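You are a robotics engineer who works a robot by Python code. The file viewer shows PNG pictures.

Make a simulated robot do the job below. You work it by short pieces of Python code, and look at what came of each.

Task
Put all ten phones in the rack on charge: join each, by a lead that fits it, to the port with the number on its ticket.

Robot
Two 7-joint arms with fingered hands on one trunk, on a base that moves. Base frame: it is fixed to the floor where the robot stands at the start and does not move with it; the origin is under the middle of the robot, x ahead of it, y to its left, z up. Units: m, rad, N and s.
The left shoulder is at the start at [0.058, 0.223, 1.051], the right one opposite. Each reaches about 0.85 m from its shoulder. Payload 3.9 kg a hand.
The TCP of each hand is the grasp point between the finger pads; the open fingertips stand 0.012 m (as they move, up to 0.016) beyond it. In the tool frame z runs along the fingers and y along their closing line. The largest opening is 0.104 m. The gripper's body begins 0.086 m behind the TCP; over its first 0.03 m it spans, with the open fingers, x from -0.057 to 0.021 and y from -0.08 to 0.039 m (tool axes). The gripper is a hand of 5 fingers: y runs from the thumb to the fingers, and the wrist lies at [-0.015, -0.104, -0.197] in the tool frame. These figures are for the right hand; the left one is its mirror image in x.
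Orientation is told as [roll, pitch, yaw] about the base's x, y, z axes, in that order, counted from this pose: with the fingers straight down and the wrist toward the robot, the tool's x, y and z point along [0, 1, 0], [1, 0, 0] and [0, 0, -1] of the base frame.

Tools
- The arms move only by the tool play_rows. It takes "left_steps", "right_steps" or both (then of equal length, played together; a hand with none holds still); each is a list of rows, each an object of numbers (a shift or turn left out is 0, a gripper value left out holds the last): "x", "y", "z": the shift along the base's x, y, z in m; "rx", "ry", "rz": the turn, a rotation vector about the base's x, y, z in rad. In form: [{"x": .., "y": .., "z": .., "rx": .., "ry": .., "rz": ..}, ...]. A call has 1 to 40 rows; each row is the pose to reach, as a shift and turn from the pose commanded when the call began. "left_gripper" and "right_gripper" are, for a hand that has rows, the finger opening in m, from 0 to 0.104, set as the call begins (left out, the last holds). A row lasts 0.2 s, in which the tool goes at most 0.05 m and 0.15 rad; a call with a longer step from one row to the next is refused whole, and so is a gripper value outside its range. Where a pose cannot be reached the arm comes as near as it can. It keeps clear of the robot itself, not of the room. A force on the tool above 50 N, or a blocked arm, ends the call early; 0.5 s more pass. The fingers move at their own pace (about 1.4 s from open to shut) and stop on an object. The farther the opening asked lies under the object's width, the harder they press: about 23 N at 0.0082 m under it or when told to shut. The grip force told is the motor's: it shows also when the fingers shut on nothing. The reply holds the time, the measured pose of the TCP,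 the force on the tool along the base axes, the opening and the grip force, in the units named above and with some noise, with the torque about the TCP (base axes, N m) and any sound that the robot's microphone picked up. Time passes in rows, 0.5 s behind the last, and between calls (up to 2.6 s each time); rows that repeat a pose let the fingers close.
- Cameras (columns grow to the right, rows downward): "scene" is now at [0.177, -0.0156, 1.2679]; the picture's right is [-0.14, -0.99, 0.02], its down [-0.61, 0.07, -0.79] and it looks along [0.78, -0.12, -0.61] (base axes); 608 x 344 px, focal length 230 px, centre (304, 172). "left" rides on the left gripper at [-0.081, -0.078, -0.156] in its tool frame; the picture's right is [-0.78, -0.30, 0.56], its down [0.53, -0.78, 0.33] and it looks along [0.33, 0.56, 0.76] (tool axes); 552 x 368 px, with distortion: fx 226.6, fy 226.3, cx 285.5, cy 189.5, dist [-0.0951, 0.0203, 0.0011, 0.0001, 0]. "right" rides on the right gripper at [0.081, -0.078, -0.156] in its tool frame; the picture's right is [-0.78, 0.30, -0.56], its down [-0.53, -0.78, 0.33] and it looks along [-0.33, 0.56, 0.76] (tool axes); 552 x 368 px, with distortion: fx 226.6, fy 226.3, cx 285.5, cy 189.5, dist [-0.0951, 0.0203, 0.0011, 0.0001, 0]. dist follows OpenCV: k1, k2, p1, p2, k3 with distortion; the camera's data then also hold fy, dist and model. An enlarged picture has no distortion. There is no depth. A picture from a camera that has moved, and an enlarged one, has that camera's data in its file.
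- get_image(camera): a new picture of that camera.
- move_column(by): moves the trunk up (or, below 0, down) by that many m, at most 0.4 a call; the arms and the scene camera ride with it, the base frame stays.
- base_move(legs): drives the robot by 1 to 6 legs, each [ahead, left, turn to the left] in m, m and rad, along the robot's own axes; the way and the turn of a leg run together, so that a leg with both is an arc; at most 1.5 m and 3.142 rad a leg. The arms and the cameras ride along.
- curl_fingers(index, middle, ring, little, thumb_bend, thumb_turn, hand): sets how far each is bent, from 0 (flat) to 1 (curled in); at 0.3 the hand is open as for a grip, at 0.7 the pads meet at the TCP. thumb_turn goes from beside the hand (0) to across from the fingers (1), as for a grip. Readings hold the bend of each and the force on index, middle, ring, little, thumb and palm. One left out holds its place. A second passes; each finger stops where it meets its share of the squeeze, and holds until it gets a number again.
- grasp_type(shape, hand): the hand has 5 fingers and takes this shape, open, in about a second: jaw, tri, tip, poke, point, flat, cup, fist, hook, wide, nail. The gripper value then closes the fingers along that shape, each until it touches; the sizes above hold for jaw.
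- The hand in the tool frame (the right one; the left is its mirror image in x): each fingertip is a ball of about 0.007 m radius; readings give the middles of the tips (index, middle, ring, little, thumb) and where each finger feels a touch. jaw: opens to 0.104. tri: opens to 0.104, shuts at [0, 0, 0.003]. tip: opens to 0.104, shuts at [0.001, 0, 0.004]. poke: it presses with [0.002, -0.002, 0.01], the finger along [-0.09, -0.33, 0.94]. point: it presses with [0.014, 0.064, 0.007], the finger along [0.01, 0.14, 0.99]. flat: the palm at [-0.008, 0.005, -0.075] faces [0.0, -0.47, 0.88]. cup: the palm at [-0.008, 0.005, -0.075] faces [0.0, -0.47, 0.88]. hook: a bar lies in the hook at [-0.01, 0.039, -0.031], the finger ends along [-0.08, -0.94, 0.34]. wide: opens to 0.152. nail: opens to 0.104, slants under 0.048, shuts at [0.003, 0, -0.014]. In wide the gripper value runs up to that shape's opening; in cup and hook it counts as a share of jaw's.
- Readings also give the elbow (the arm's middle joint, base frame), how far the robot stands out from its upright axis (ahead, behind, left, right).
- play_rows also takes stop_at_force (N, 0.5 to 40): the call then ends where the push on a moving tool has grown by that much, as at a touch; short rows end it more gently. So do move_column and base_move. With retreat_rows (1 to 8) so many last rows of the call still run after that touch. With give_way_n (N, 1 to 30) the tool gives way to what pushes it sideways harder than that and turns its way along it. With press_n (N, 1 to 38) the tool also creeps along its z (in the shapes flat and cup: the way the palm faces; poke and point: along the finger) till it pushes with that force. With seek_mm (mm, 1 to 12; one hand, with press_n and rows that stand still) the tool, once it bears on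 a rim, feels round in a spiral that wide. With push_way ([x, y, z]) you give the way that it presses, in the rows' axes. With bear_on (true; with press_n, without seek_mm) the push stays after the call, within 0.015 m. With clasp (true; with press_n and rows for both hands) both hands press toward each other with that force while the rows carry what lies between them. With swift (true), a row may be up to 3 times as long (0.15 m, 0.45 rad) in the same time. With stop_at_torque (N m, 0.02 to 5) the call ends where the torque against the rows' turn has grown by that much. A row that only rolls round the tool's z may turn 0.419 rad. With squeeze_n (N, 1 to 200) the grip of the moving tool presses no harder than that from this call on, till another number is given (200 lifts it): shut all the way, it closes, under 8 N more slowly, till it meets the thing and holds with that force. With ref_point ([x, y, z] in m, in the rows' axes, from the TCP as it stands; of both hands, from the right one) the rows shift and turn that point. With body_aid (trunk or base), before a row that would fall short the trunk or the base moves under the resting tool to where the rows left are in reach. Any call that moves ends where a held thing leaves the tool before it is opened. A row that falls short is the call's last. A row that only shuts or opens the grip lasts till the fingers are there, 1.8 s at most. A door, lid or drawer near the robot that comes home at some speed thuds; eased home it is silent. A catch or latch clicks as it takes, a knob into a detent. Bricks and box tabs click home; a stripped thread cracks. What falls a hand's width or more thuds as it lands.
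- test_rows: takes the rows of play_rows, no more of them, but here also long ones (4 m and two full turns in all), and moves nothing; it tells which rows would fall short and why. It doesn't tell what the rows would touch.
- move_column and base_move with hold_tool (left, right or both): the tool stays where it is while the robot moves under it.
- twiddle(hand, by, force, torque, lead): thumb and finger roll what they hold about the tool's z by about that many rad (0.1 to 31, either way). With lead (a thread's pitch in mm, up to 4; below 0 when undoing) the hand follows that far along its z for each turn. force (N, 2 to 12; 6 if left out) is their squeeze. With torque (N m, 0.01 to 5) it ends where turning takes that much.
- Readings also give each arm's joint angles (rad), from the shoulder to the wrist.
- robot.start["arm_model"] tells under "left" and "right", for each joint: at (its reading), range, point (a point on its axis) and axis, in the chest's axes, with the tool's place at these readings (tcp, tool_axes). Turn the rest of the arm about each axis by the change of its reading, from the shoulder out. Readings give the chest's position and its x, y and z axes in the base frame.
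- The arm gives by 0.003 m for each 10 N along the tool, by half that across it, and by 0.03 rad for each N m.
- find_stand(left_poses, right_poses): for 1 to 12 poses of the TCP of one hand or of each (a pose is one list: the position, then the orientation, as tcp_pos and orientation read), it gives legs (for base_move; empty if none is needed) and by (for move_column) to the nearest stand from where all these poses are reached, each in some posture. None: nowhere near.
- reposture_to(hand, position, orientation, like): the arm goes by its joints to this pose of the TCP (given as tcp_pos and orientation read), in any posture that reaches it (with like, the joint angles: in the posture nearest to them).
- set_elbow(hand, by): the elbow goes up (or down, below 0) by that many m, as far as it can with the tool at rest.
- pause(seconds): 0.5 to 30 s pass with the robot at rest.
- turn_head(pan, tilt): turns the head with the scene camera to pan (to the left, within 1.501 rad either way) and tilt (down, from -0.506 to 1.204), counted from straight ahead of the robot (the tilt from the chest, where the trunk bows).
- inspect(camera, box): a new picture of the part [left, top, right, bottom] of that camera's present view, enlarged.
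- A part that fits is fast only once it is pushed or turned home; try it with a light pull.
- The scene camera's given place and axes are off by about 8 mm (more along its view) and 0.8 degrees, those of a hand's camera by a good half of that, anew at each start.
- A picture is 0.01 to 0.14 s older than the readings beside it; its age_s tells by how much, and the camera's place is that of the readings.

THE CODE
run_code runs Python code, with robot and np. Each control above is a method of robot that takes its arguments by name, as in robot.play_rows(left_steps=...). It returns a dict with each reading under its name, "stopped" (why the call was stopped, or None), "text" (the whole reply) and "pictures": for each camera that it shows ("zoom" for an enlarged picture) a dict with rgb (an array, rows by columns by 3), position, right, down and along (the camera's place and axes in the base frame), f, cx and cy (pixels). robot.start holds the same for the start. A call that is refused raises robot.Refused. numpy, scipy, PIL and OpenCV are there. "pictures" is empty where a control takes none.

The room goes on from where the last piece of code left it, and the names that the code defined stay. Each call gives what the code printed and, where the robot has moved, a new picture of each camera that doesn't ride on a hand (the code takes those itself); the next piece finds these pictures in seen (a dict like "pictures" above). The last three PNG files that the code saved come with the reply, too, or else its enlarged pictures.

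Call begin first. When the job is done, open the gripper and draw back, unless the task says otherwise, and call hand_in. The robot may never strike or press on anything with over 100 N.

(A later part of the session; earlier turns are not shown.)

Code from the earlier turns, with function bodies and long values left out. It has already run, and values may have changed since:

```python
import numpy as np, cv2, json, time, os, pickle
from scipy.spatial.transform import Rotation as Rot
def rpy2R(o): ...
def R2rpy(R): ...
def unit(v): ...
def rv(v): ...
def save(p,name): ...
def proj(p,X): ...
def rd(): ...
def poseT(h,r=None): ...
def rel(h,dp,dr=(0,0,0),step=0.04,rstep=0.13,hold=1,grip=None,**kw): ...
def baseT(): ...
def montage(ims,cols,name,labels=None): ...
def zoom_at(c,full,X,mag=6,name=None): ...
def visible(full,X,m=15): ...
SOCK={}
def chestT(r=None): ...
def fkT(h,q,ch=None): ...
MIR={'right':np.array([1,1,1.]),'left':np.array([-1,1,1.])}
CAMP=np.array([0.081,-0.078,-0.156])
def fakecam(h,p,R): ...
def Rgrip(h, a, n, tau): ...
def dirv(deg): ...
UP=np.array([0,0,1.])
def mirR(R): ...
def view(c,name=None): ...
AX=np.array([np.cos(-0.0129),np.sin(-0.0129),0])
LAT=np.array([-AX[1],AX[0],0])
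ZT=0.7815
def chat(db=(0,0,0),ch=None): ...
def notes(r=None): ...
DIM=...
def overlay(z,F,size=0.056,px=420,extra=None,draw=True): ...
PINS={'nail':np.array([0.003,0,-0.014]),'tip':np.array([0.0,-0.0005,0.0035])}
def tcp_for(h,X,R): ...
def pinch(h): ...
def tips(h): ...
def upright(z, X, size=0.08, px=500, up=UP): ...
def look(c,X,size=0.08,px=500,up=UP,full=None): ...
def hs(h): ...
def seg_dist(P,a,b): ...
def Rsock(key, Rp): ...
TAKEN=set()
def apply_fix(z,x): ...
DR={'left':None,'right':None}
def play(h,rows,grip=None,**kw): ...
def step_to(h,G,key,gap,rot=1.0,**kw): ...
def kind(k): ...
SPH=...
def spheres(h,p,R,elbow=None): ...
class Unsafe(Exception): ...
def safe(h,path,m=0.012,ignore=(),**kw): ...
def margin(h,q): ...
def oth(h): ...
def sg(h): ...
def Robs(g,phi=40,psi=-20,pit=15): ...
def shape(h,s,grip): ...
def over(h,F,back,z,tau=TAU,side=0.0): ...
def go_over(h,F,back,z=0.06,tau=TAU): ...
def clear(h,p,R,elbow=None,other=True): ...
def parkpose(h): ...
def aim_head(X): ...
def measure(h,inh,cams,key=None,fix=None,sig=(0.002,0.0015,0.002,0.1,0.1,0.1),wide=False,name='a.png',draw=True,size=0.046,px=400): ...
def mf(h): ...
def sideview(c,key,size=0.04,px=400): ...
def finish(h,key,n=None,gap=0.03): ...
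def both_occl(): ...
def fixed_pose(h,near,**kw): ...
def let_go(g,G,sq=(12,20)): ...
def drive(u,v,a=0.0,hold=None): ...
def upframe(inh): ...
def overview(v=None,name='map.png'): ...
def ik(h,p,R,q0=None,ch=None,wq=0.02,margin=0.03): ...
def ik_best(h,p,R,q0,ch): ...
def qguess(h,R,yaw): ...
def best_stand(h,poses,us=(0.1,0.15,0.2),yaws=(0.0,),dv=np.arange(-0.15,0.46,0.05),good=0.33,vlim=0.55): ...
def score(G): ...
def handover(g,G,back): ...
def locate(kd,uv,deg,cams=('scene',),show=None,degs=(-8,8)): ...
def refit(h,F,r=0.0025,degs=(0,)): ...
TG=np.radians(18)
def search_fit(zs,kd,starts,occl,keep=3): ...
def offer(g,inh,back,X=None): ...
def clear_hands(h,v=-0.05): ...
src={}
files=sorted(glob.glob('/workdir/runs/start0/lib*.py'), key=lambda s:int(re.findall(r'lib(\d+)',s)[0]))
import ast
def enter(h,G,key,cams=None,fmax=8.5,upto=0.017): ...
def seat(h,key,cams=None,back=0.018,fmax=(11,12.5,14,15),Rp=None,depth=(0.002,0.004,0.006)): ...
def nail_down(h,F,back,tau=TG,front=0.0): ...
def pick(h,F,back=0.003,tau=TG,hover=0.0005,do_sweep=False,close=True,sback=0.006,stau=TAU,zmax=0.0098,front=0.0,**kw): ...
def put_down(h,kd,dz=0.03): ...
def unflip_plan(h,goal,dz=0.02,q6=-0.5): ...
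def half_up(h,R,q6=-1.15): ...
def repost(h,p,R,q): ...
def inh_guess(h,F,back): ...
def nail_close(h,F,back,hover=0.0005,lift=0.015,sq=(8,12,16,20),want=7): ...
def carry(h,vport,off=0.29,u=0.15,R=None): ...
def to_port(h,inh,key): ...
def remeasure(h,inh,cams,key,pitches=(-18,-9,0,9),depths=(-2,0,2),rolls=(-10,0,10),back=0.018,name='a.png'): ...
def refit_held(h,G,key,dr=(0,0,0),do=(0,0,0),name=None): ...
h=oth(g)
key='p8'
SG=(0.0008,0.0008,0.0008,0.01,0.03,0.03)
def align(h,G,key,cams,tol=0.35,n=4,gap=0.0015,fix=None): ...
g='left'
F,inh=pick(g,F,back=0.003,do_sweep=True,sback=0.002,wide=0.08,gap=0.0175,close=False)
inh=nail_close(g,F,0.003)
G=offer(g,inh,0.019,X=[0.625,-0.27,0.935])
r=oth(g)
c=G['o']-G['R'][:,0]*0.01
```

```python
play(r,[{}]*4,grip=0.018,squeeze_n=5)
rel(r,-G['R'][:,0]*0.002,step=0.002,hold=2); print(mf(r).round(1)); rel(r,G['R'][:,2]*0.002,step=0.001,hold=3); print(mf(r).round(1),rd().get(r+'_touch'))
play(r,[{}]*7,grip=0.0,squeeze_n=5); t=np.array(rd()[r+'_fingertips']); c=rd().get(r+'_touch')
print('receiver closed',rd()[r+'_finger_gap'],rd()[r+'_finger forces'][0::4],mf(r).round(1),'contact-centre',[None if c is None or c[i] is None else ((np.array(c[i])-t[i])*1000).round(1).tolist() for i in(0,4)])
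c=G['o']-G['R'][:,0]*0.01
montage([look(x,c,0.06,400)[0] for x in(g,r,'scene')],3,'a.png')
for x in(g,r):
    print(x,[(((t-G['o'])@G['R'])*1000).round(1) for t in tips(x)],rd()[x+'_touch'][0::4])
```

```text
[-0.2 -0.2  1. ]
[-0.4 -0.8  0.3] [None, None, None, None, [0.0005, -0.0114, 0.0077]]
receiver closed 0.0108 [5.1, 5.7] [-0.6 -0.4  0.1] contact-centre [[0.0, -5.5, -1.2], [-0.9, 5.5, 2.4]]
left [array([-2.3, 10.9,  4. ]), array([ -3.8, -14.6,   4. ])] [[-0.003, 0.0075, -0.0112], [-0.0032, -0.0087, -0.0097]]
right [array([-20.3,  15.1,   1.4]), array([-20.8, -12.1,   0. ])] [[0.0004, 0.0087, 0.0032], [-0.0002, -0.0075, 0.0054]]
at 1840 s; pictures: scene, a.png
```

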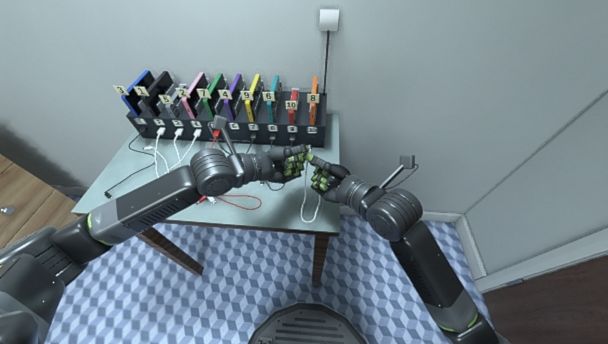

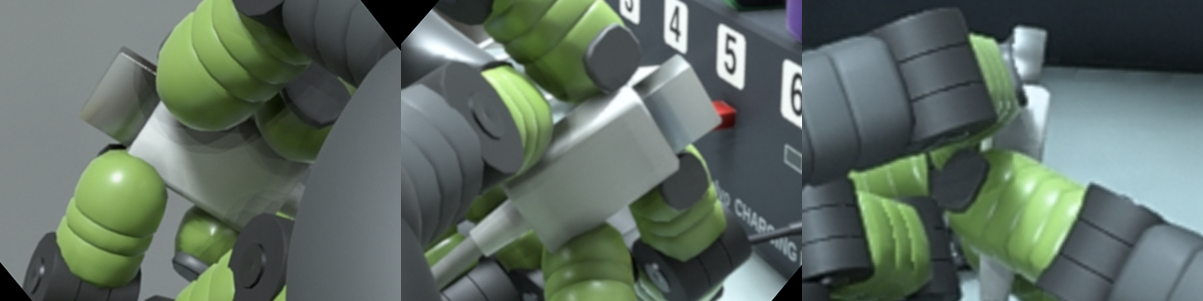

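```python
code='''
def both_fit(g,G,rolls=(-25,-12,0,12,25),pitches=(-12,0,12),depths=(-2,0,2),name='a.png'):
    r=oth(g); c=G['o']-G['R'][:,0]*0.006
    pg,Rg,fg,xg=fixed_pose(g,poseT(g)[0]+[0.1,-sg(g)*0.05,-0.05]); pr,Rr,fr,xr=fixed_pose(r,poseT(r)[0]+[0.1,-sg(r)*0.05,-0.05])
    zs=[apply_fix(zoom_at(g,fg,c,6),xg),apply_fix(zoom_at(r,fr,c,6),xr),zoom_at('scene',view('scene'),c,6)]
    H=search_fit(zs,G['kd'],[(G['o']+G['R'][:,2]*d*0.001,G['R']@rv([0,np.radians(a),0])@rv([np.radians(b),0,0])) for a in pitches for d in depths for b in rolls],both_occl(),keep=5)
    print('shift',((H['o']-G['o'])@G['R']*1000).round(1),np.degrees(Rot.from_matrix(G['R'].T@H['R']).as_rotvec()).round(1),H['inl'])
    for x,p,R in((g,pg,Rg),(r,pr,Rr)): print(x,[(((p+R@np.array(t)-H['o'])@H['R'])*1000).round(1) for t in rd()[x+'_fingertips'][0::4]])
    H['inh']=dict(o=(H['o']-pg)@Rg,R=Rg.T@H['R'],kd=G['kd']); H['inh_r']=dict(o=(H['o']-pr)@Rr,R=Rr.T@H['R'],kd=G['kd']); H['zs']=zs
    montage([overlay(z,H,0.055,px=400) for z in zs],3,name); return H
'''
open('/workdir/runs/start0/lib59.py','w').write(code); exec(code)
H=both_fit(g,G)
```

```text
fix left [ 0.6  1.  -0.8  0.2 -0.3  0.3] n 5 worst 0.05
  fix right [-0.2 -1.2  0.3 -0.1 -0.3 -1.2] n 5 worst 0.05
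shift [-1.1  0.1 -2.3] [12.3  8.  -5.8] [(30, 47), (69, 77), (41, 41)]
left [array([-3.1, 12.9,  4.4]), array([ -2.4, -12.1,   9.8])]
right [array([-20.4,  12.7,  -3.4]), array([-18.5, -14.1,   1.2])]
at 1840 s; pictures: a.png
```

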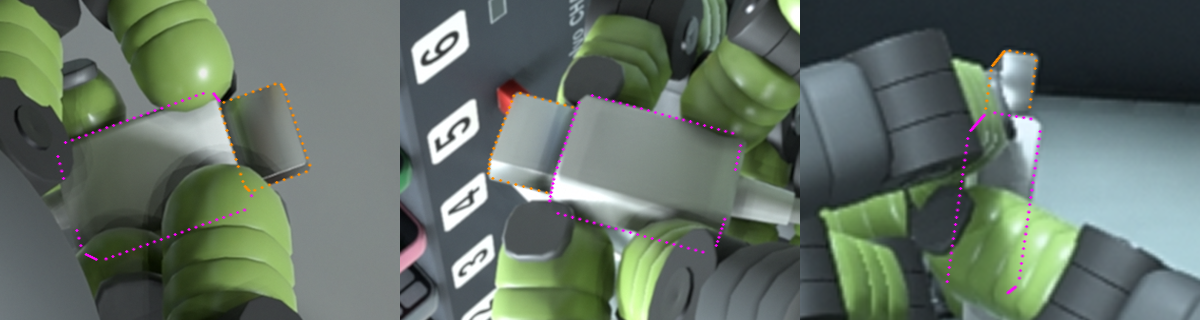

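```python
p,R=DR[r][:2]; inh=dict(o=(G['o']+G['R']@[0.0005,0,0.001]-p)@R,R=R.T@G['R'],kd='A')
let_go(g,G); pp,RR=parkpose(g); safe(g,[(pp+[0,sg(g)*0.12,0.02],RR)],m=0.005,hold=0); inh=upframe(inh); h=r; key='p6'
G=to_port(h,inh,key)
```

```text
held 0.0115 [18.3, 0.0, 0.0, 0.1, 18.1, 0.1] contact-centre [[-0.2, -2.9, -1.7], [0.9, 4.9, 0.9]] 
base [ 0.1486 -0.0555  0.0015] 
half up 0.2 [0.332, 0.162, -0.599, 2.227, 0.188, -1.375, 2.665]
base [ 0.1503  0.0329 -0.0065] 
base [0.1461 0.1267 0.0075] 
base [0.1566 0.2167 0.0005] 
half up 0.1 [0.017, 0.796, 0.096, 2.264, 0.953, -1.173, 2.361]
base [ 0.1454  0.2569 -0.0005] 
[-0.033, 0.846, 0.209, 2.164, 1.096, -1.133, 2.227]
  fix right [ 0.4 -0.2  1.5  2.2  0.2 -0.6] n 5 worst 0.08
  fix left [ 0.9  1.6 -0.2  0.2 -1.4  0.1] n 5 worst 0.11
plug shift [-0.9 -0.8  4.6] [ 3.7 -8.5  3.4] [(87, 94), (90, 93)] pinch in plug [-20.8   1.7  -0.2]
  tip-socket mm (in,left,up) [-33.83  -0.38   3.66] rot deg (roll,pitch,yaw) [ 3.6 -8.5  3.6]
at 1876 s; pictures: scene, a.png
```

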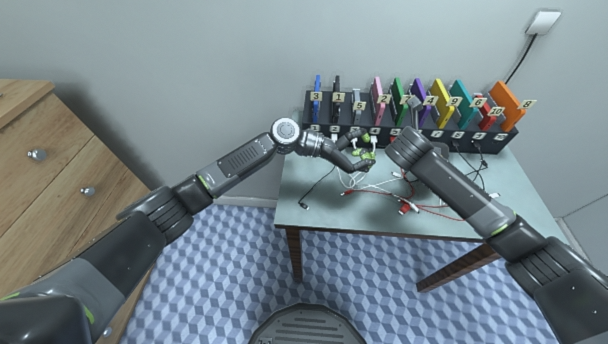

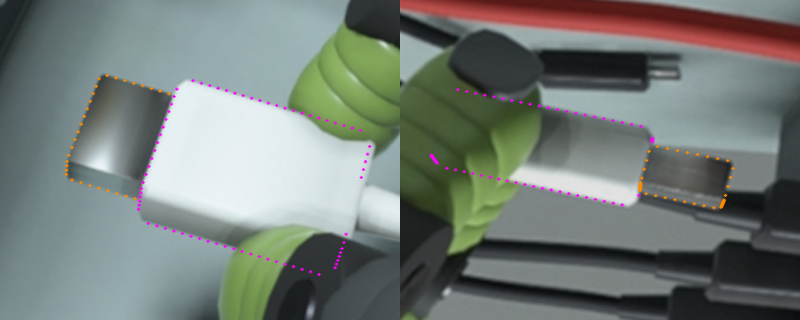

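```python
code='''
def room_at(h,G,key,extra=0.006):
    Rs=Rsock(key,G['R']); Rh=Rs@G['inh']['R'].T; p=SOCK[key]+AX*extra-Rh@G['inh']['o']; q,e1,e2=ik(h,p,Rh,wq=0.01,margin=0.0)
    d={k:(round(v[0],3),v[1]) for k,v in clear(h,p,Rh,fkT(h,q)[2][3]).items() if v[0]<0.03}; print('seated room',d,'q',q.round(2),round(e1+0.1*e2,4)); return d
'''
open('/workdir/runs/start0/lib60.py','w').write(code); exec(code)
d=room_at(h,G,key)
if min(v[0] for k,v in d.items() if k!='rack')>0.003:
    step_to(h,G,key,0.012,rot=1.0); G=measure(h,G['inh'],[h,oth(h)],key,sig=SG,name=None)
    G,res=enter(h,G,key,fmax=7,upto=0.010); print(res); hs(h)
    snap=res[1] or (not res[2] and seat(h,key,back=0.02)); print(snap)
```

```text
seated room {'rack': (0.006, 0), 'phones': (0.016, 2), 'tickets': (0.022, 13), 'p5': (0.005, 2), 'p7': (0.029, 1), 'other': (0.014, 12)} q [ 0.97  0.4  -0.89  1.34  0.02 -1.84  2.25] 0.0
  fix right [ 0.4  0.2  1.2  0.8 -1.3  0. ] n 5 worst 0.09
  fix left [ 0.8  1.7 -0.1  0.3 -1.3  0.1] n 5 worst 0.1
plug shift [ 0.  -0.   0.2] [-0.6 -0.4  0.3] [(84, 91), (78, 84)] pinch in plug [-20.8   1.9  -0.2]
  tip-socket mm (in,left,up) [-12.42  -0.21   1.19] rot deg (roll,pitch,yaw) [-0.5 -0.7  0.4]
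  fix right [ 0.   0.5  0.6  0.3  0.2 -0.1] n 3 worst 0.02
  fix left [ 0.7  1.7 -0.1  0.4 -1.2  0.1] n 5 worst 0.11
plug shift [-0.1  0.  -0. ] [-0.5  0.1 -0.2] [(87, 90), (71, 78)] pinch in plug [-20.7   1.8  -0.2]
  tip-socket mm (in,left,up) [-3.57  0.18  0.35] rot deg (roll,pitch,yaw) [-0.9 -0.  -0.3]
push  1.0:[-0.3, -0.1, 0.0]  2.5:[-1.9, -0.1, -0.4]  4.0:[-3.3, -0.2, 0.3]  5.5:[-4.3, -0.1, -0.3]  7.0:[-6.7, -0.5, 0.0]  8.5:[-8.4, -0.4, 0.0]
(0.008499999999999999, False, None)
right pinch [ 0.7584 -0.0258  0.8308] tips z 50.2 49.1 F [-8.6 -0.4 -0.2] meanF [-8.35 -0.44  0.  ] gap 0.0105 grip 19.8 ff [19.4, 0.1, 0.0, 0.0, 19.0, 0.1] 
  fix right [0. 0. 0. 0. 0. 0.] n 0 worst None
   FEW LANDMARKS   fix right [0. 0. 0. 0. 0. 0.] [] 

  fix left [ 0.9  1.4 -0.1 -0.  -0.7 -0.5] n 4 worst 0.06
  tip-socket mm (in,left,up) [ 4.19  0.64 -0.4 ] rot deg (roll,pitch,yaw) [-0.7  0.5  0.7]
  fit [(41, 64), (46, 52)]
push  1.0:[-8.8, -0.5, 0.4]  2.0:[-9.9, -0.5, 0.2]  3.0:[-12.3, -0.8, -0.0]
  fix right [0. 0. 0. 0. 0. 0.] n 0 worst None
   FEW LANDMARKS   fix right [0. 0. 0. 0. 0. 0.] [] 

  fix left [ 1.   1.3 -0.4 -0.2  0.3 -0.6] n 4 worst 0.05
  tip-socket mm (in,left,up) [4.7  0.31 0.12] rot deg (roll,pitch,yaw) [-0.5 -2.1  2.4]
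  fit [(51, 55), (36, 49)]
straighten by [0.  1.2 1.1] [-11.7  -0.9   0. ] 
push  1.0:[-9.1, -0.1, -0.0] heard: snap
True
at 1891 s; pictures: scene, a.png, b.png
```

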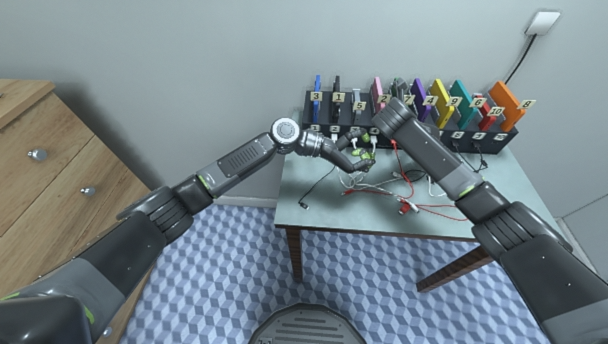

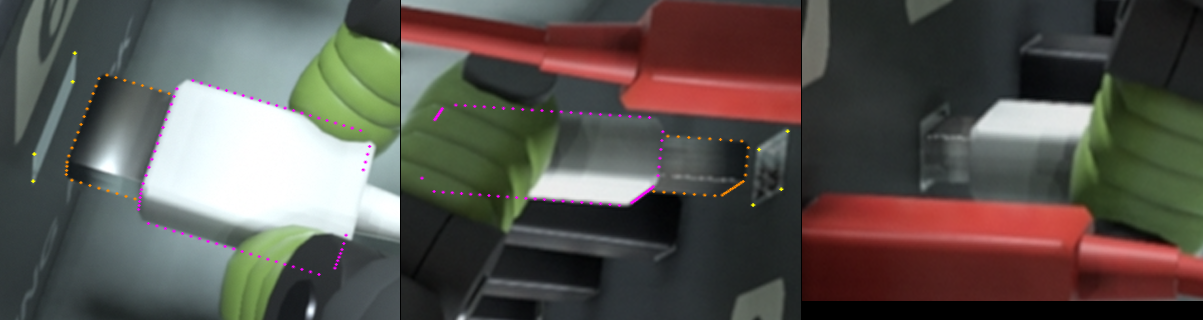

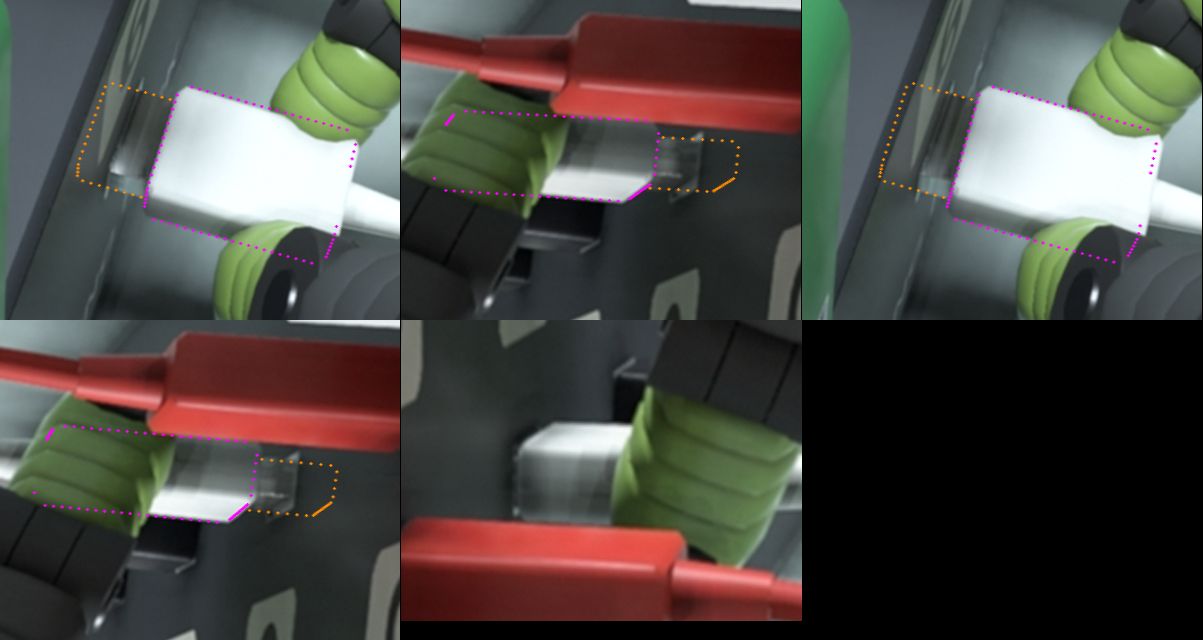

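```python
finish(h,key,gap=0.021); im=sideview(oth(h),key); clear_hands(h,v=-0.05); overview(); save(im,'a.png')
```

```text
pushed 9.6 pull [ 1.7 -1.3  0.2] 
base [ 0.1488 -0.0523 -0.0035]
at 1917 s; pictures: scene, map.png, a.png
```

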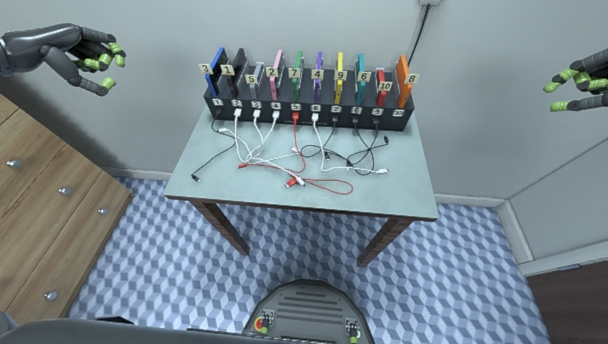

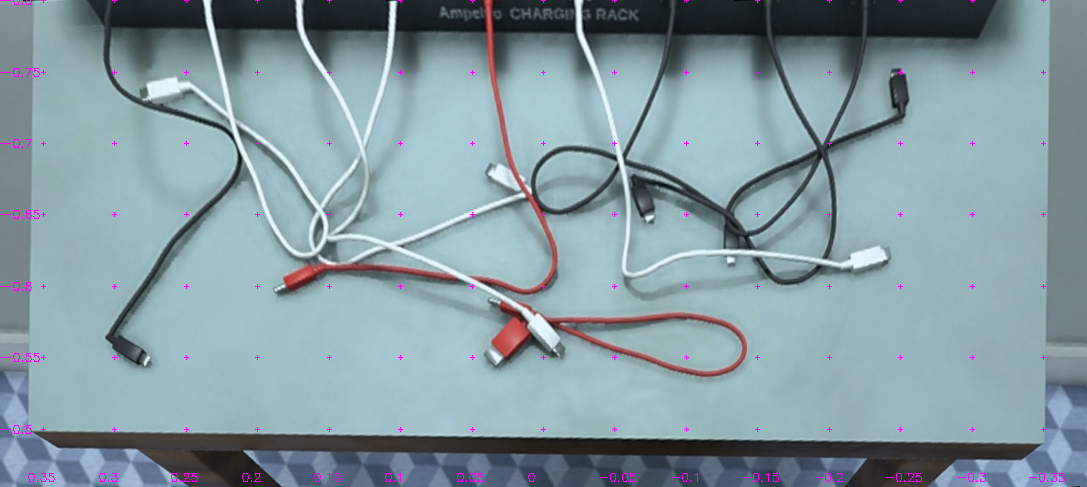

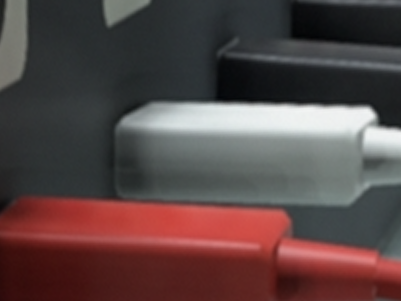

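```python
import inspect as _i
for f in files:
    t=open(f).read(); tr=ast.parse(t)
    for n in tr.body:
        if isinstance(n,ast.FunctionDef) and n.name in('fix_cam','clear','finger_occl','find_socket') and f.split('/')[-1] not in(src[n.name][0],): last=(f,ast.get_source_segment(t,n)); globals()['_old_'+n.name]=last
open('/workdir/runs/start0/d3.txt','w').write('\n'.join(globals()['_old_'+n][1] for n in('fix_cam','clear','finger_occl','find_socket'))+'\n'+src['templ'][1]+'\n'+src['visible'][1]+'\n'+src['samples'][1]+'\n'+src['on_table'][1]+'\n'+src['camaxes'][1]+'\n'+src['fakecam'][1]+'\n'+src['chat'][1]+'\n'+str(SPH)+str(PINS)+str(CAMP)+str(MIR))
aim_head([0.78,-0.1,0.9]); full=view('scene')
montage([upright(zoom_at('scene',full,SOCK[f's{i}'],6),SOCK[f's{i}'],0.03,240) for i in range(1,11)],5,'a.png');
```

```text
at 1918 s; pictures: scene, a.png
```

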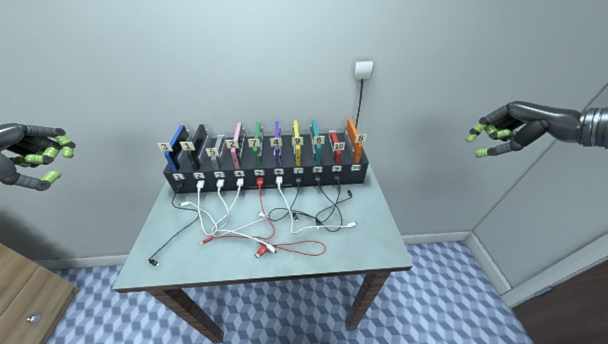

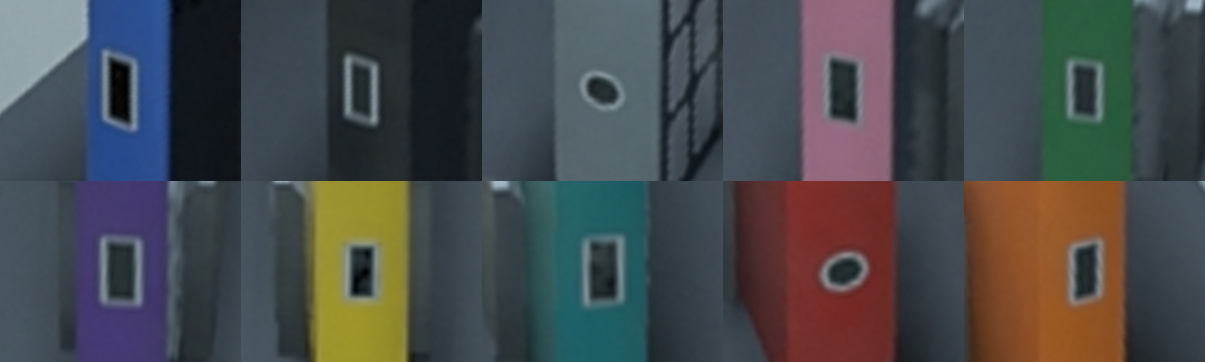

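View /workdir/runs/start0/d3.txt

```text
     1	def fix_cam(c,full,near,n=5,thr=0.7,search=0.004,minang=0.17,skip=()):
     2	    ks=[k for k in SOCK if k not in TAKEN and k not in skip and visible(full,SOCK[k],8) and unit(SOCK[k]-full['position'])@AX>minang]
     3	    ks.sort(key=lambda k:np.linalg.norm(SOCK[k]-near)+0.3*np.linalg.norm(SOCK[k]-full['position'])); obs=[]; bad=[]
     4	    for k in ks[:n+4]:
     5	        if len(obs)>=n: break
     6	        z=zoom_at(c,full,SOCK[k],6); gz=unit(SOCK[k]-full['position'])@AX; Y,s,_=find_socket(z,SOCK[k],kind(k),min(0.012,search*0.5/gz+0.002))
     7	        (obs.append((k,s,unit(Y-z['position']),gz)) if s>thr else bad.append((k,round(s,2))))
     8	    def res(x,obs): return np.array([np.cross(rv(x[3:])@d,SOCK[k]-full['position']-x[:3]) for k,s,d,gz in obs]).reshape(-1,3)
     9	    x=np.zeros(6)
    10	    while True:
    11	        sol=least_squares(lambda x:np.r_[res(x,obs).ravel()/0.00008,x[:3]/0.0015,x[3:]/0.0015],np.zeros(6),x_scale=0.001); x=sol.x; r=np.linalg.norm(res(x,obs),axis=1)
    12	        if len(obs)>2 and r.max()>0.0003: bad.append((obs[r.argmax()][0],'res%.2f'%(r.max()*1000))); obs.pop(r.argmax())
    13	        else: break
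    14	    print('  fix',c,(x*1000).round(1),[(k,round(s,2),round(float(e)*1000,2)) for (k,s,d,g),e in zip(obs,r)],bad or '')
    15	    return x
    16	def clear(h,p,R,elbow=None,other=True):
    17	    C,r=spheres(h,p,R,elbow); o=np.array([0.7817,0.0021,0]); Q=np.c_[(C-o)@AX,(C-o)@LAT,C[:,2]]
    18	    D={'table':boxd(Q,(-0.288,-0.358,0.70),(0.2,0.358,ZT)),'rack':boxd(Q,(0,-0.308,0.7),(0.16,0.308,0.88)),'phones':boxd(Q,(-0.004,-0.28,0.87),(0.16,0.28,0.952)),'tickets':boxd(Q,(0.004,-0.288,0.9),(0.014,0.288,0.976)),'wall':0.17-Q[:,0]}
    19	    for k in TAKEN:
    20	        s=SOCK[k]-o; s=np.array([s@AX,s@LAT,s[2]]); w=(0.008,0.004) if k[0]=='p' else (0.004,0.006); D[k]=boxd(Q,s-[0.032,w[0],w[1]],s+[0,w[0],w[1]])
    21	    if other:
    22	        g='left' if h=='right' else 'right'; C2,r2=spheres(g,*poseT(g),T(rd()[g+'_elbow'])); D['other']=(np.linalg.norm(C[:,None]-C2,axis=2)-r2).min(1)
    23	    return {k:(float((d-r).min()),int((d-r).argmin())) for k,d in D.items()}
    24	def finger_occl(h):
    25	    p,R=poseT(h); t=np.array(rd()[h+'_fingertips']); nail=rd()[h+'_shape']=='nail'
    26	    caps=[]
    27	    for i,s in((0,1),(4,-1)):
    28	        d=np.array([0,s*0.97,-0.25]) if nail else np.array([0,s*0.62,-0.78])
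    29	        caps.append((p+R@t[i],p+R@(t[i]+d*0.024),0.0082)); caps.append((p+R@(t[i]+d*0.024),p+R@np.array([t[i][0],s*0.043,-0.05]),0.0115))
    30	    def occl(z,X):
    31	        out=np.zeros(len(X),bool); D=z['position']-X; D/=np.linalg.norm(D,axis=1)[:,None]
    32	        for s in np.arange(0.002,0.07,0.002):
    33	            for a,b,r in caps: out|=seg_dist(X+s*D,a,b)<r
    34	        return out
    35	    return occl
    36	def find_socket(z,X,kd,search=0.012):
    37	    res=0.0001; w,h=OUT[kd]
    38	    im=rectify(z,X,[0,-1,0] if False else -LAT,[0,0,-1],w+0.0046+2*search,h+0.0046+2*search,res)
    39	    # blur of one picture pixel, as seen in the plane
    40	    J=np.array([proj(z,X+d*res)-proj(z,X) for d in(-LAT,-UP)]).T; sp=1.3 if z['cam']=='right' else 0.9
    41	    C=np.linalg.inv(J.T@J)*sp**2+np.eye(2)*0.5; n=25; gx,gy=np.meshgrid(np.arange(-n,n+1),np.arange(-n,n+1)); P=np.stack([gx,gy],-1); K=np.exp(-0.5*np.einsum('...i,ij,...j',P,np.linalg.inv(C),P)).astype(np.float32); K/=K.sum()
    42	    nx=int((w+0.0046)/res)|1; ny=int((h+0.0046)/res)|1; gx,gy=np.meshgrid((np.arange(nx)-nx//2)*res,(np.arange(ny)-ny//2)*res)
    43	    d=np.hypot(gx,gy)-w/2 if kd=='B' else np.maximum(abs(gx)-w/2,abs(gy)-h/2)
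    44	    ring=np.clip((0.00035-abs(d))/res+.5,0,1).astype(np.float32); ins=np.clip((-0.00035-d)/res+.5,0,1).astype(np.float32)
    45	    hp=lambda a:cv2.GaussianBlur(a,(0,0),1.2)-cv2.GaussianBlur(a,(0,0),8)
    46	    g=hp(im.min(2).astype(np.float32)); best=None
    47	    for f in(-0.6,0,0.55):
    48	        t=hp(cv2.filter2D(ring+f*ins,-1,K))[6:-6,6:-6]; i,j,s=peak(cv2.matchTemplate(g,t,cv2.TM_CCOEFF_NORMED))
    49	        if best is None or s>best[2]: best=(i+t.shape[1]//2-im.shape[1]//2,j+t.shape[0]//2-im.shape[0]//2,s)
    50	    i,j,s=best
    51	    return np.array(X)-LAT*i*res-UP*j*res,s,im
    52	def templ(kd,res):
    53	    w,h=OUT[kd]; nx=int((w+0.0028)/res)|1; ny=int((h+0.0028)/res)|1
    54	    gx,gy=np.meshgrid((np.arange(nx)-nx//2)*res,(np.arange(ny)-ny//2)*res)
    55	    d=np.hypot(gx,gy)-w/2 if kd=='B' else np.maximum(abs(gx)-w/2,abs(gy)-h/2)
    56	    g=lambda s:np.exp(-d**2/2/s**2)/s
    57	    return (g(0.00035)-g(0.0007)).astype(np.float32)
    58	def visible(full,X,m=15):
    59	    W,H=SIZE[full['cam']]; c=(np.array(X)-full['position'])@camR(full)
    60	    if c[2]<0.03 or np.hypot(c[0],c[1])/c[2]>1.7: return False
    61	    uv=proj(full,X); return m<uv[0]<W-m and m<uv[1]<H-m
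    62	def samples(z,kd,o,R,d=None,ds=0.0008):
    63	    Ps=parts(kd,d); cam=(z['position']-o)@R; L=(DIM[kd] if d is None else d)[0]
    64	    hulls=[]
    65	    for P in Ps:
    66	        uv=proj(z,o+P@R.T); idx=cv2.convexHull(uv.astype(np.float32),returnPoints=False).ravel(); hulls.append((idx,uv[idx]))
    67	    out=[]
    68	    for k in(0,1):
    69	        idx,uv=hulls[k]; c=uv.mean(0)
    70	        for i in range(len(idx)):
    71	            a,b=idx[i],idx[(i+1)%len(idx)]; l=np.linalg.norm(Ps[k][a]-Ps[k][b]); e=uv[(i+1)%len(idx)]-uv[i]
    72	            if l<0.0012 or np.linalg.norm(e)<3: continue
    73	            n=np.array([e[1],-e[0]])/np.linalg.norm(e); n=n if n@(uv[i]-c)>0 else -n; m=max(1,int(l/ds))
    74	            for s in(np.arange(m)+.5)/m:
    75	                x=uv[i]+s*e; ok=True
    76	                for j in range(3):
    77	                    if j==k: continue
    78	                    ins=cv2.pointPolygonTest(hulls[j][1].astype(np.float32),(float(x[0]),float(x[1])),True)>-1.5
    79	                    front=(j==1 and cam[0]>0) or (j==0 and cam[0]<=0) or j==2
    80	                    if ins and (front or (k==0 and j==1 and False)): ok=False
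    81	                if ok: out.append((k,a,b,s,n))
    82	    return out
    83	def on_table(views,kd,uv,deg,**kw):
    84	    return fit_plug(views,kd,[uv[0],uv[1],ZT+DIM[kd][2]/2],Rflat(deg),sig=kw.pop('sig',(0.004,0.004,0.0004,0.02,0.02,0.15)),**kw)
    85	def camaxes(h):
    86	    A=np.array([[-0.7768,0.2955,-0.557],[-0.534,-0.7775,0.332],[-0.335,0.555,0.7613]])
    87	    if h=='left': A=A*[-1,1,1]; A[0]*=-1
    88	    return A.T
    89	def fakecam(h,p,R):
    90	    C=R@camaxes(h); return dict(cam=h,position=p+R@(CAMP*MIR[h]),right=C[:,0],down=C[:,1],along=C[:,2],f=226.6,fy=226.3,cx=285.5,cy=189.5,dist=np.array([-0.0951,0.0203,0.0011,0.0001,0]))
    91	def chat(db=(0,0,0),ch=None):
    92	    c,C=ch or chestT(); b=baseT(); Rz=rv([0,0,db[2]]); o=np.r_[b[:2],0]
    93	    return o+Rz@(c-o)+[db[0],db[1],0],Rz@C
    94	[[ 0.    -0.04  -0.02   0.012]
    95	 [ 0.    -0.045 -0.055  0.014]
    96	 [ 0.004 -0.035 -0.085  0.021]
    97	 [ 0.005  0.046 -0.038  0.01 ]
    98	 [ 0.006  0.03  -0.08   0.012]
    99	 [-0.03   0.02  -0.036  0.01 ]
   100	 [-0.044  0.02  -0.046  0.01 ]
   101	 [-0.035  0.    -0.09   0.024]
   102	 [-0.015 -0.05  -0.125  0.034]
   103	 [-0.015 -0.071 -0.153  0.04 ]
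   104	 [-0.015 -0.104 -0.197  0.052]
   105	 [ 0.085 -0.085 -0.165  0.019]
   106	 [ 0.05  -0.08  -0.16   0.01 ]]{'nail': array([ 0.003,  0.   , -0.014]), 'tip': array([ 0.    , -0.0005,  0.0035])}[ 0.081 -0.078 -0.156]{'right': array([1., 1., 1.]), 'left': array([-1.,  1.,  1.])}
```

```python
key='s8'; h='right'; g='left'
Rh=Rgrip(h,AX,[0,sg(h),0],np.radians(36)); ph=tcp_for(h,SOCK[key]-AX*0.017,Rh)
b=baseT()
for u in(0.1,0.15,0.2):
  for dv in(-0.1,0,0.1,0.2):
    ch=chat(np.array([u,SOCK[key][1]-sg(h)*dv,0])-b); q,e=ik_best(h,ph,Rh,qguess(h,Rh,0),ch); print(u,dv,q.round(2),round(e,4),round(margin(h,q).min(),2))
print({k:(round(v[0],3),v[1]) for k,v in clear(h,ph,Rh,other=False).items() if v[0]<0.06})
code='''
def ray_clear(c,X,C,r,skip=()):
    d=seg_dist(C,np.array(X)+unit(c-X)*0.004,c)-r
    for i in skip: d[i]=9
    return d.min()
def obs_search(g,key,ph,Rh,ch=None,n=4000,seed=0,el=(35,60),dist=(0.19,0.27),gz=(0.3,0.55),top=1):
    h=oth(g); rng=np.random.default_rng(seed); S=SOCK[key]; Ch,rh=spheres(h,ph,Rh); out=[]; ch=ch or chestT()
    for i in range(n):
        e=np.radians(rng.uniform(*el)); a=rng.uniform(*gz); d=-AX*a+np.sqrt(1-a*a)*(UP*np.sin(e)+LAT*sg(g)*np.cos(e)); D=rng.uniform(*dist); c=S+d*D
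        R=Rot.from_rotvec(rng.normal(size=3)*0.45).as_matrix()@Robs(g,pit=np.degrees(e)); p=c-R@(CAMP*MIR[g]); z=fakecam(g,p,R)
        if not visible(z,S,45): continue
        C,r=spheres(g,p,R); own=min(ray_clear(c,S+x,C,r,(10,11,12,13,14)) for x in(-AX*0.02,0*AX))
        if own<0.014: continue
        cl=clear(g,p,R,other=False); m=min(min(v[0] for v in cl.values()),(np.linalg.norm(C[:,None]-Ch,axis=2)-rh-r[:,None]).min()-0.005)
        if m<0.03: continue
        out.append((D,p,R,own,m,np.degrees(e),a,proj(z,S)))
    out.sort(key=lambda t:t[0]); res=[]
    for t in out[:60]:
        q,er=ik_best(g,t[1],t[2],qguess(g,t[2],0),ch); mg=margin(g,q).min()-50*er
        res.append((min(mg,0.35)-2*t[0]-0.3*max(0,q[5]+0.7),mg,q)+t)
    res.sort(key=lambda t:-t[0])
    for t in res[:top]: print('obs margin %.2f dist %.3f own %.3f room %.3f el %.0f gz %.2f'%(t[1],t[3],t[6],t[7],t[8],t[9]),t[10].round(),t[2].round(2),(t[4]-S).round(3),R2rpy(t[5]).round(2))
    return res[0][4],res[0][5]
'''
open('/workdir/runs/start0/lib61.py','w').write(code); exec(code)
for dv in(0,0.1):
    print(dv); po,Ro=obs_search(g,key,ph,Rh,chat(np.array([0.15,SOCK[key][1]+dv,0])-b),top=5)
```

```text
0.1 -0.1 [ 0.85 -0.08 -0.45  1.22  0.67 -1.11  2.69] 0.0001 0.31
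0.1 0 [ 0.78  0.07 -0.32  1.35  0.8  -1.22  2.57] 0.0 0.44
0.1 0.1 [ 0.87  0.48 -0.6   1.37  1.24 -1.04  2.58] 0.0 0.43
0.1 0.2 [ 1.17  0.84 -1.19  1.28  1.91 -0.76  2.31] 0.0 0.68
0.15 -0.1 [ 0.68 -0.12 -0.4   1.47  0.54 -1.23  2.72] 0.0001 0.28
0.15 0 [ 0.63  0.02 -0.24  1.59  0.69 -1.35  2.59] 0.0 0.41
0.15 0.1 [ 0.63  0.34 -0.26  1.61  1.   -1.29  2.57] 0.0 0.43
0.15 0.2 [ 1.11  0.98 -1.19  1.53  1.84 -0.68  2.44] 0.0 0.56
0.2 -0.1 [ 0.54 -0.15 -0.39  1.69  0.45 -1.33  2.74] 0.0001 0.25
0.2 0 [ 0.49 -0.   -0.21  1.8   0.63 -1.43  2.62] 0.0 0.38
0.2 0.1 [ 0.47  0.25 -0.11  1.82  0.9  -1.43  2.57] 0.0 0.44
0.2 0.2 [ 1.05  1.11 -1.19  1.74  1.76 -0.61  2.55] 0.0 0.46
{'rack': (0.018, 1), 'phones': (0.009, 0), 'tickets': (0.017, 0), 'p9': (0.025, 5), 'p8': (0.032, 5)}
0
obs margin 0.38 dist 0.207 own 0.082 room 0.062 el 44 gz 0.31 [500. 110.] [ 1.75  0.61 -1.78  1.61  2.45 -0.95  2.62] [-0.153 -0.019  0.083] [1.24 1.05 2.97]
obs margin 0.45 dist 0.195 own 0.082 room 0.039 el 38 gz 0.45 [452.  85.] [ 1.27  0.53 -1.11  1.59  1.81 -0.59 -2.55] [-0.033 -0.042  0.151] [ 1.62  0.48 -2.22]
obs margin 0.76 dist 0.213 own 0.079 room 0.062 el 36 gz 0.38 [498. 155.] [ 1.15  0.74 -1.19  1.76  1.45 -1.22  2.25] [-0.148  0.067 -0.037] [-0.42  1.06  1.01]
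obs margin 0.49 dist 0.215 own 0.084 room 0.074 el 37 gz 0.30 [481.  51.] [ 1.27  0.7  -1.19  1.65  2.24 -1.08  2.51] [-0.158 -0.002  0.107] [ 1.88  1.14 -2.79]
obs margin 0.44 dist 0.216 own 0.080 room 0.056 el 36 gz 0.37 [457.  85.] [ 1.51  0.74 -1.56  1.73  2.36 -0.72  2.56] [-0.141 -0.016  0.098] [ 1.84  1.13 -2.64]
0.1
obs margin 0.58 dist 0.213 own 0.079 room 0.062 el 36 gz 0.38 [498. 155.] [ 1.15  0.47 -1.19  1.68  1.29 -1.27  2.42] [-0.148  0.067 -0.037] [-0.42  1.06  1.01]
obs margin 0.45 dist 0.215 own 0.084 room 0.074 el 37 gz 0.30 [481.  51.] [ 1.44  0.49 -1.43  1.58  2.29 -0.85  2.56] [-0.158 -0.002  0.107] [ 1.88  1.14 -2.79]
obs margin 0.49 dist 0.218 own 0.080 room 0.096 el 47 gz 0.34 [495. 126.] [ 1.27  0.41 -1.19  1.64  1.47 -1.45  2.51] [-0.165  0.057  0.004] [-0.07  1.07  1.32]
obs margin 0.65 dist 0.195 own 0.082 room 0.039 el 38 gz 0.45 [452.  85.] [ 1.33  0.28 -1.19  1.46  1.59 -0.52 -2.35] [-0.033 -0.042  0.151] [ 1.62  0.48 -2.22]
obs margin 0.55 dist 0.225 own 0.074 room 0.054 el 49 gz 0.38 [356.  62.] [ 1.46  0.15 -1.19  1.3   1.01 -0.82 -1.71] [ 0.038 -0.01   0.151] [ 1.38  0.64 -1.95]
at 1918 s; pictures: none, as the robot has not moved
```

```python
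s=open('/workdir/runs/start0/lib61.py').read().replace("if not visible(z,S,45): continue","if not visible(z,S,75): continue").replace("if m<0.03: continue","if m<0.03 or (C[:,2]-r).min()<0.935: continue").replace("out[:60]","out[:120]").replace("n=4000","n=12000")
open('/workdir/runs/start0/lib61.py','w').write(s); exec(s)
for dv in(0.05,):
    print(dv); po,Ro=obs_search(g,key,ph,Rh,chat(np.array([0.15,SOCK[key][1]+dv,0])-b),top=8)
z=fakecam(g,po,Ro); print({k:proj(z,SOCK[k]).round().tolist() for k in SOCK if k not in TAKEN and visible(z,SOCK[k],8) and np.linalg.norm(SOCK[k]-SOCK[key])<0.14})
z=fakecam(h,ph,Rh); print({k:(proj(z,SOCK[k]).round().tolist(),round(unit(SOCK[k]-z['position'])@AX,2)) for k in SOCK if k not in TAKEN and visible(z,SOCK[k],8) and np.linalg.norm(SOCK[k]-SOCK[key])<0.19})
```

```text
0.05
obs margin 0.72 dist 0.196 own 0.073 room 0.034 el 41 gz 0.34 [387.  95.] [ 1.39  0.32 -1.19  1.34  1.57 -0.69 -2.23] [ 0.016 -0.034  0.127] [ 1.4   0.51 -2.2 ]
obs margin 0.55 dist 0.195 own 0.082 room 0.039 el 38 gz 0.45 [452.  85.] [ 1.32  0.42 -1.19  1.54  1.72 -0.53 -2.45] [-0.033 -0.042  0.151] [ 1.62  0.48 -2.22]
obs margin 0.40 dist 0.222 own 0.084 room 0.057 el 41 gz 0.37 [472.  86.] [ 1.14  0.31 -0.79  1.53  1.65 -0.99 -2.6 ] [-0.061 -0.032  0.167] [ 1.58  0.53 -2.43]
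obs margin 0.44 dist 0.231 own 0.081 room 0.082 el 36 gz 0.35 [437.  79.] [ 1.26  0.46 -1.01  1.53  1.83 -0.7  -2.56] [-0.031 -0.004  0.173] [ 1.61  0.44 -2.27]
obs margin 0.80 dist 0.204 own 0.078 room 0.067 el 40 gz 0.54 [423. 101.] [ 1.36  0.4  -1.19  1.51  1.14 -0.52 -1.5 ] [ 0.021 -0.005  0.145] [ 1.39  0.22 -1.91]
obs margin 0.69 dist 0.230 own 0.083 room 0.102 el 47 gz 0.34 [457.  90.] [ 1.49  0.35 -1.19  1.29  1.78 -0.69 -2.02] [ 0.026 -0.014  0.176] [ 1.28  0.2  -2.13]
obs margin 0.72 dist 0.235 own 0.068 room 0.049 el 50 gz 0.54 [388. 125.] [ 1.44  0.32 -1.19  1.5   1.09 -0.87 -1.49] [ 0.006 -0.009  0.135] [ 1.22  0.47 -1.95]
obs margin 0.75 dist 0.240 own 0.060 room 0.032 el 44 gz 0.55 [394. 196.] [ 1.42  0.35 -1.19  1.47  1.49 -0.92 -1.75] [-0.033 -0.017  0.105] [ 1.04  0.36 -2.22]
{'s7': [468.0, 67.0], 's8': [387.0, 95.0], 's9': [350.0, 101.0], 's10': [317.0, 120.0], 'l8': [425.0, 51.0], 'l9': [376.0, 75.0], 'l10': [344.0, 90.0]}
{'s5': ([274.0, 279.0], np.float64(0.12)), 's6': ([271.0, 268.0], np.float64(0.15)), 's7': ([268.0, 251.0], np.float64(0.18)), 's8': ([263.0, 227.0], np.float64(0.23)), 's9': ([262.0, 171.0], np.float64(0.29)), 's10': ([240.0, 103.0], np.float64(0.43)), 'p10': ([285.0, 36.0], np.float64(0.28)), 'l5': ([282.0, 245.0], np.float64(0.13)), 'l6': ([281.0, 229.0], np.float64(0.15)), 'l7': ([280.0, 208.0], np.float64(0.18)), 'l8': ([279.0, 177.0], np.float64(0.22)), 'l9': ([277.0, 129.0], np.float64(0.27)), 'l10': ([273.0, 50.0], np.float64(0.32))}
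at 1918 s; pictures: none, as the robot has not moved
```

```python
code='''
def obs_pose(g,key):
    R=rpy2R((1.22,0.47,-1.95)); p=np.r_[SOCK[key][:2],0.912]+[0.006,-0.009*sg(g),0.135]
    return p,(R if g=='left' else mirR(R))
def watch(g,key):
    p,R=obs_pose(g,key); safe(g,[(p+[-0.06,sg(g)*0.10,0.03],R),(p,R)] if np.linalg.norm(poseT(g)[0]-p)>0.08 else [(p,R)],hold=2); DR[g]=None
def phone_pose(h,inh,key,gap):
    Rp=poseT(h)[1]@inh['R']; Rs=Rsock(key,Rp)
    if kind(key)=='B':
        Rh=Rgrip(h,AX,[0,sg(h),0],np.radians(36)); Rs=Rsock(key,Rh@inh['R'])
    Rh=Rs@inh['R'].T; return SOCK[key]-AX*(gap+DIM[inh['kd']][4])-Rh@inh['o'],Rh
def to_phone(h,inh,key,gap=0.03):
    p,R=phone_pose(h,inh,key,gap); safe(h,[(p+[-0.03,0,0.008],R),(p,R)],step=0.012,rstep=0.08,hold=2,m=0.004,stop_at_force=5)
    watch(oth(h),key); return measure(h,inh,[h,oth(h)],key,wide=True,name='a.png',size=0.04)
'''
open('/workdir/runs/start0/lib62.py','w').write(code); exec(code)
aim_head([0.62,-0.23,0.8]); g='left'
F=locate('C',(0.622,-0.236),-75,show='a.png')
st,m=best_stand(g,[over(g,F,0.002,0.01,TG)]); print(st,m)
drive(0.15,-0.12)
print(ik_best(g,*over(g,F,0.002,0.01,TG),qguess(g,over(g,F,0.002,0.01,TG)[1],0),chestT()))
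```

```text
C [ 0.6224 -0.2361  0.7847] -74.8 [(78, 84)]
[ 0.15  -0.086  0.   ] 0.36
base [ 0.1513 -0.1183  0.0005] 
(array([ 0.908 ,  0.0438, -1.3161,  1.5696,  0.1666, -1.4846,  1.7095]), np.float64(2.406558705673424e-06))
at 1921 s; pictures: scene, a.png
```

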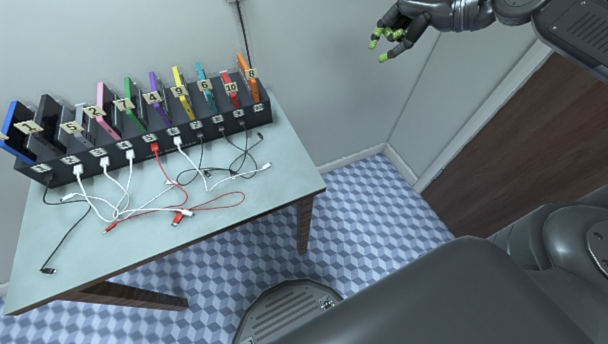

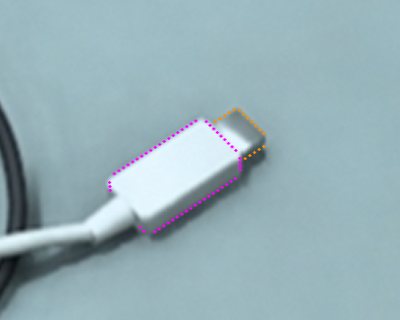

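```python
F,inh=pick(g,F,back=0.0025)
```

```text
refit -74.3 [(49, 51)] moved [-0.  -1.5 -0. ]
line up [-0.4 -0.9  0. ] [(55, 71)] -74.0
nails down, tips z 5.3 7.0 [None, None, None, None, [0.0021, -0.0194, -0.0071]]
closed 0.0055 [4.6, 4.6] [[-0.0001, 0.0039, -0.008], [-0.0008, -0.0084, -0.0089]]
lifted 8 0.0 [0.1, 0.0] None stopped in row 5 (left hand): the held thing left the tool; the commanded pose is now the measured one
Traceback (most recent call last):
  File "code180", line 1, in <module>
    F,inh=pick(g,F,back=0.0025)
          ~~~~^^^^^^^^^^^^^^^^^
Unsafe: poor hold
at 1934 s; pictures: scene, p.png
```

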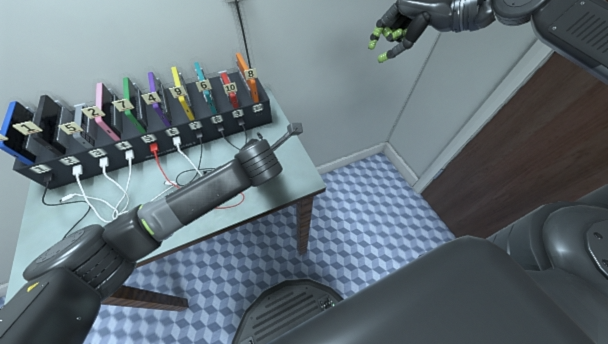

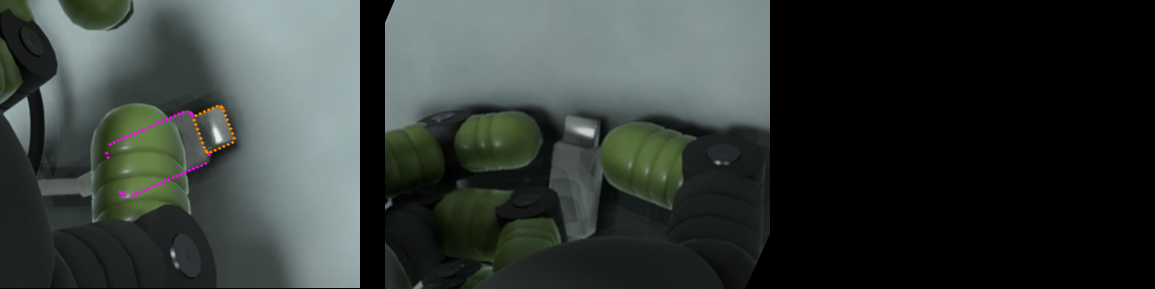

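```python
code='''
def nail_close(h,F,back,hover=None,lift=0.016,sq=(8,12,16,20),want=6.5,press=3):
    if hover is not None: rel(h,[0,0,hover+0.0003],hold=1); play(h,[{}]*7,grip=0.0,squeeze_n=5)
    else:
        play(h,[{}]*4,press_n=press,push_way=[0,0,-1]); a,b=tips(h); print('pressed',mf(h).round(1),'tips z %.1f %.1f'%((a[2]-ZT)*1000,(b[2]-ZT)*1000))
        play(h,[{}]*7,grip=0.0,squeeze_n=5,press_n=press,push_way=[0,0,-1])
    tc=lambda:[None if c is None else (np.array(c)*1000).round(1).tolist() for c in (rd().get(h+'_touch') or [None]*5)[0::4]]
    print('closed',rd()[h+'_finger_gap'],rd()[h+'_finger forces'][0::4],tc(),mf(h).round(1))
    r=rel(h,[0,0,lift],step=0.008,hold=2); s=5
    for s in sq:
        if r['stopped'] or rd()[h+'_finger forces'][0]>want: break
        r=play(h,[{}]*6,squeeze_n=s)
    print('lifted',s,rd()[h+'_finger_gap'],rd()[h+'_finger forces'][0::4],tc(),(np.array(rd()[h+'_fingertips'][0::4])*1000).round(1).tolist(),notes())
    if r['stopped'] or rd()[h+'_finger_gap']<0.0005 or rd()[h+'_finger forces'][0]<want-2.5: raise Unsafe('poor hold')
    return inh_guess(h,F,back)
'''
open('/workdir/runs/start0/lib63.py','w').write(code); exec(code)
rel(g,UP*0.02,hold=0); tau=np.radians(6)
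shape(g,'nail',0.018); go_over(g,F,0.003,0.05,tau); F=refit(g,F,r=0.003,degs=(-10,0,10))
F,inh=pick(g,F,back=0.004,tau=tau,hover=None)
```

```text
refit -86.2 [(22, 49)] moved [-5.3 -1.7  0. ]
refit -91.7 [(29, 46)] moved [-0.5  0.6  0. ]
no line-up [(26, 44)] [-0.0012 -0.0005 -0.    ]
nails down, tips z 7.1 7.3 [[-0.0021, 0.0163, -0.0061], None, None, None, None]
pressed [-0.   0.3  2.8] tips z 7.2 7.4
closed 0.0017 [8.0, 6.1] [[-2.5, 3.3, -7.8], [-0.6, -6.0, -9.8]] [0.7 0.1 3.5]
lifted 12 0.0003 [8.3, 11.2] [[-1.5, 0.8, -7.2], [-1.4, -6.6, -9.2]] [[-4.6, 6.4, -13.4], [-3.1, -11.4, -14.7]] 
Traceback (most recent call last):
  File "code181", line 20, in <module>
    F,inh=pick(g,F,back=0.004,tau=tau,hover=None)
          ~~~~^^^^^^^^^^^^^^^^^^^^^^^^^^^^^^^^^^^
Unsafe: poor hold
at 1947 s; pictures: scene, p.png
```

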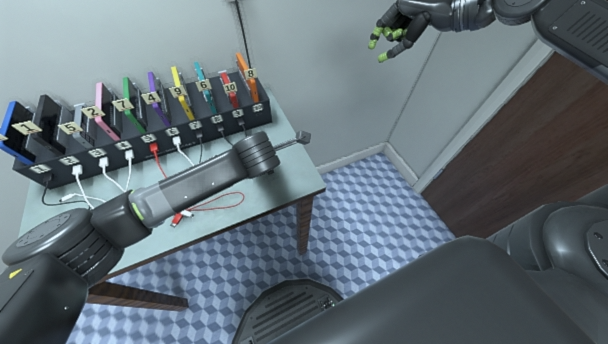

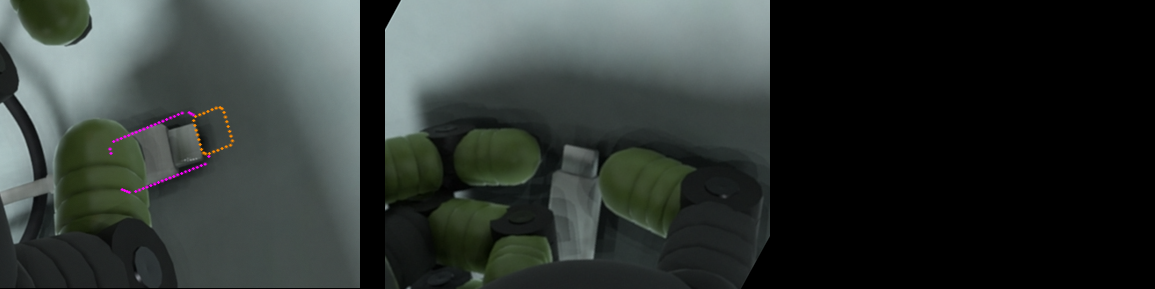

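```python
hs(g); montage([look(g,pinch(g),0.06,px=500,up=dirv(F['deg']))[0],look('scene',pinch(g),0.08,px=500)[0]],2,'p.png');
```

```text
left pinch [ 0.6156 -0.2334  0.8014] tips z 19.5 20.6 F [-1.1  1.3  0.2] meanF [-0.02 -0.14 -0.06] gap 0.0003 grip 7.8 ff [8.3, 0.0, 0.0, 0.1, 11.2, 0.0]
at 1947 s; pictures: p.png
```

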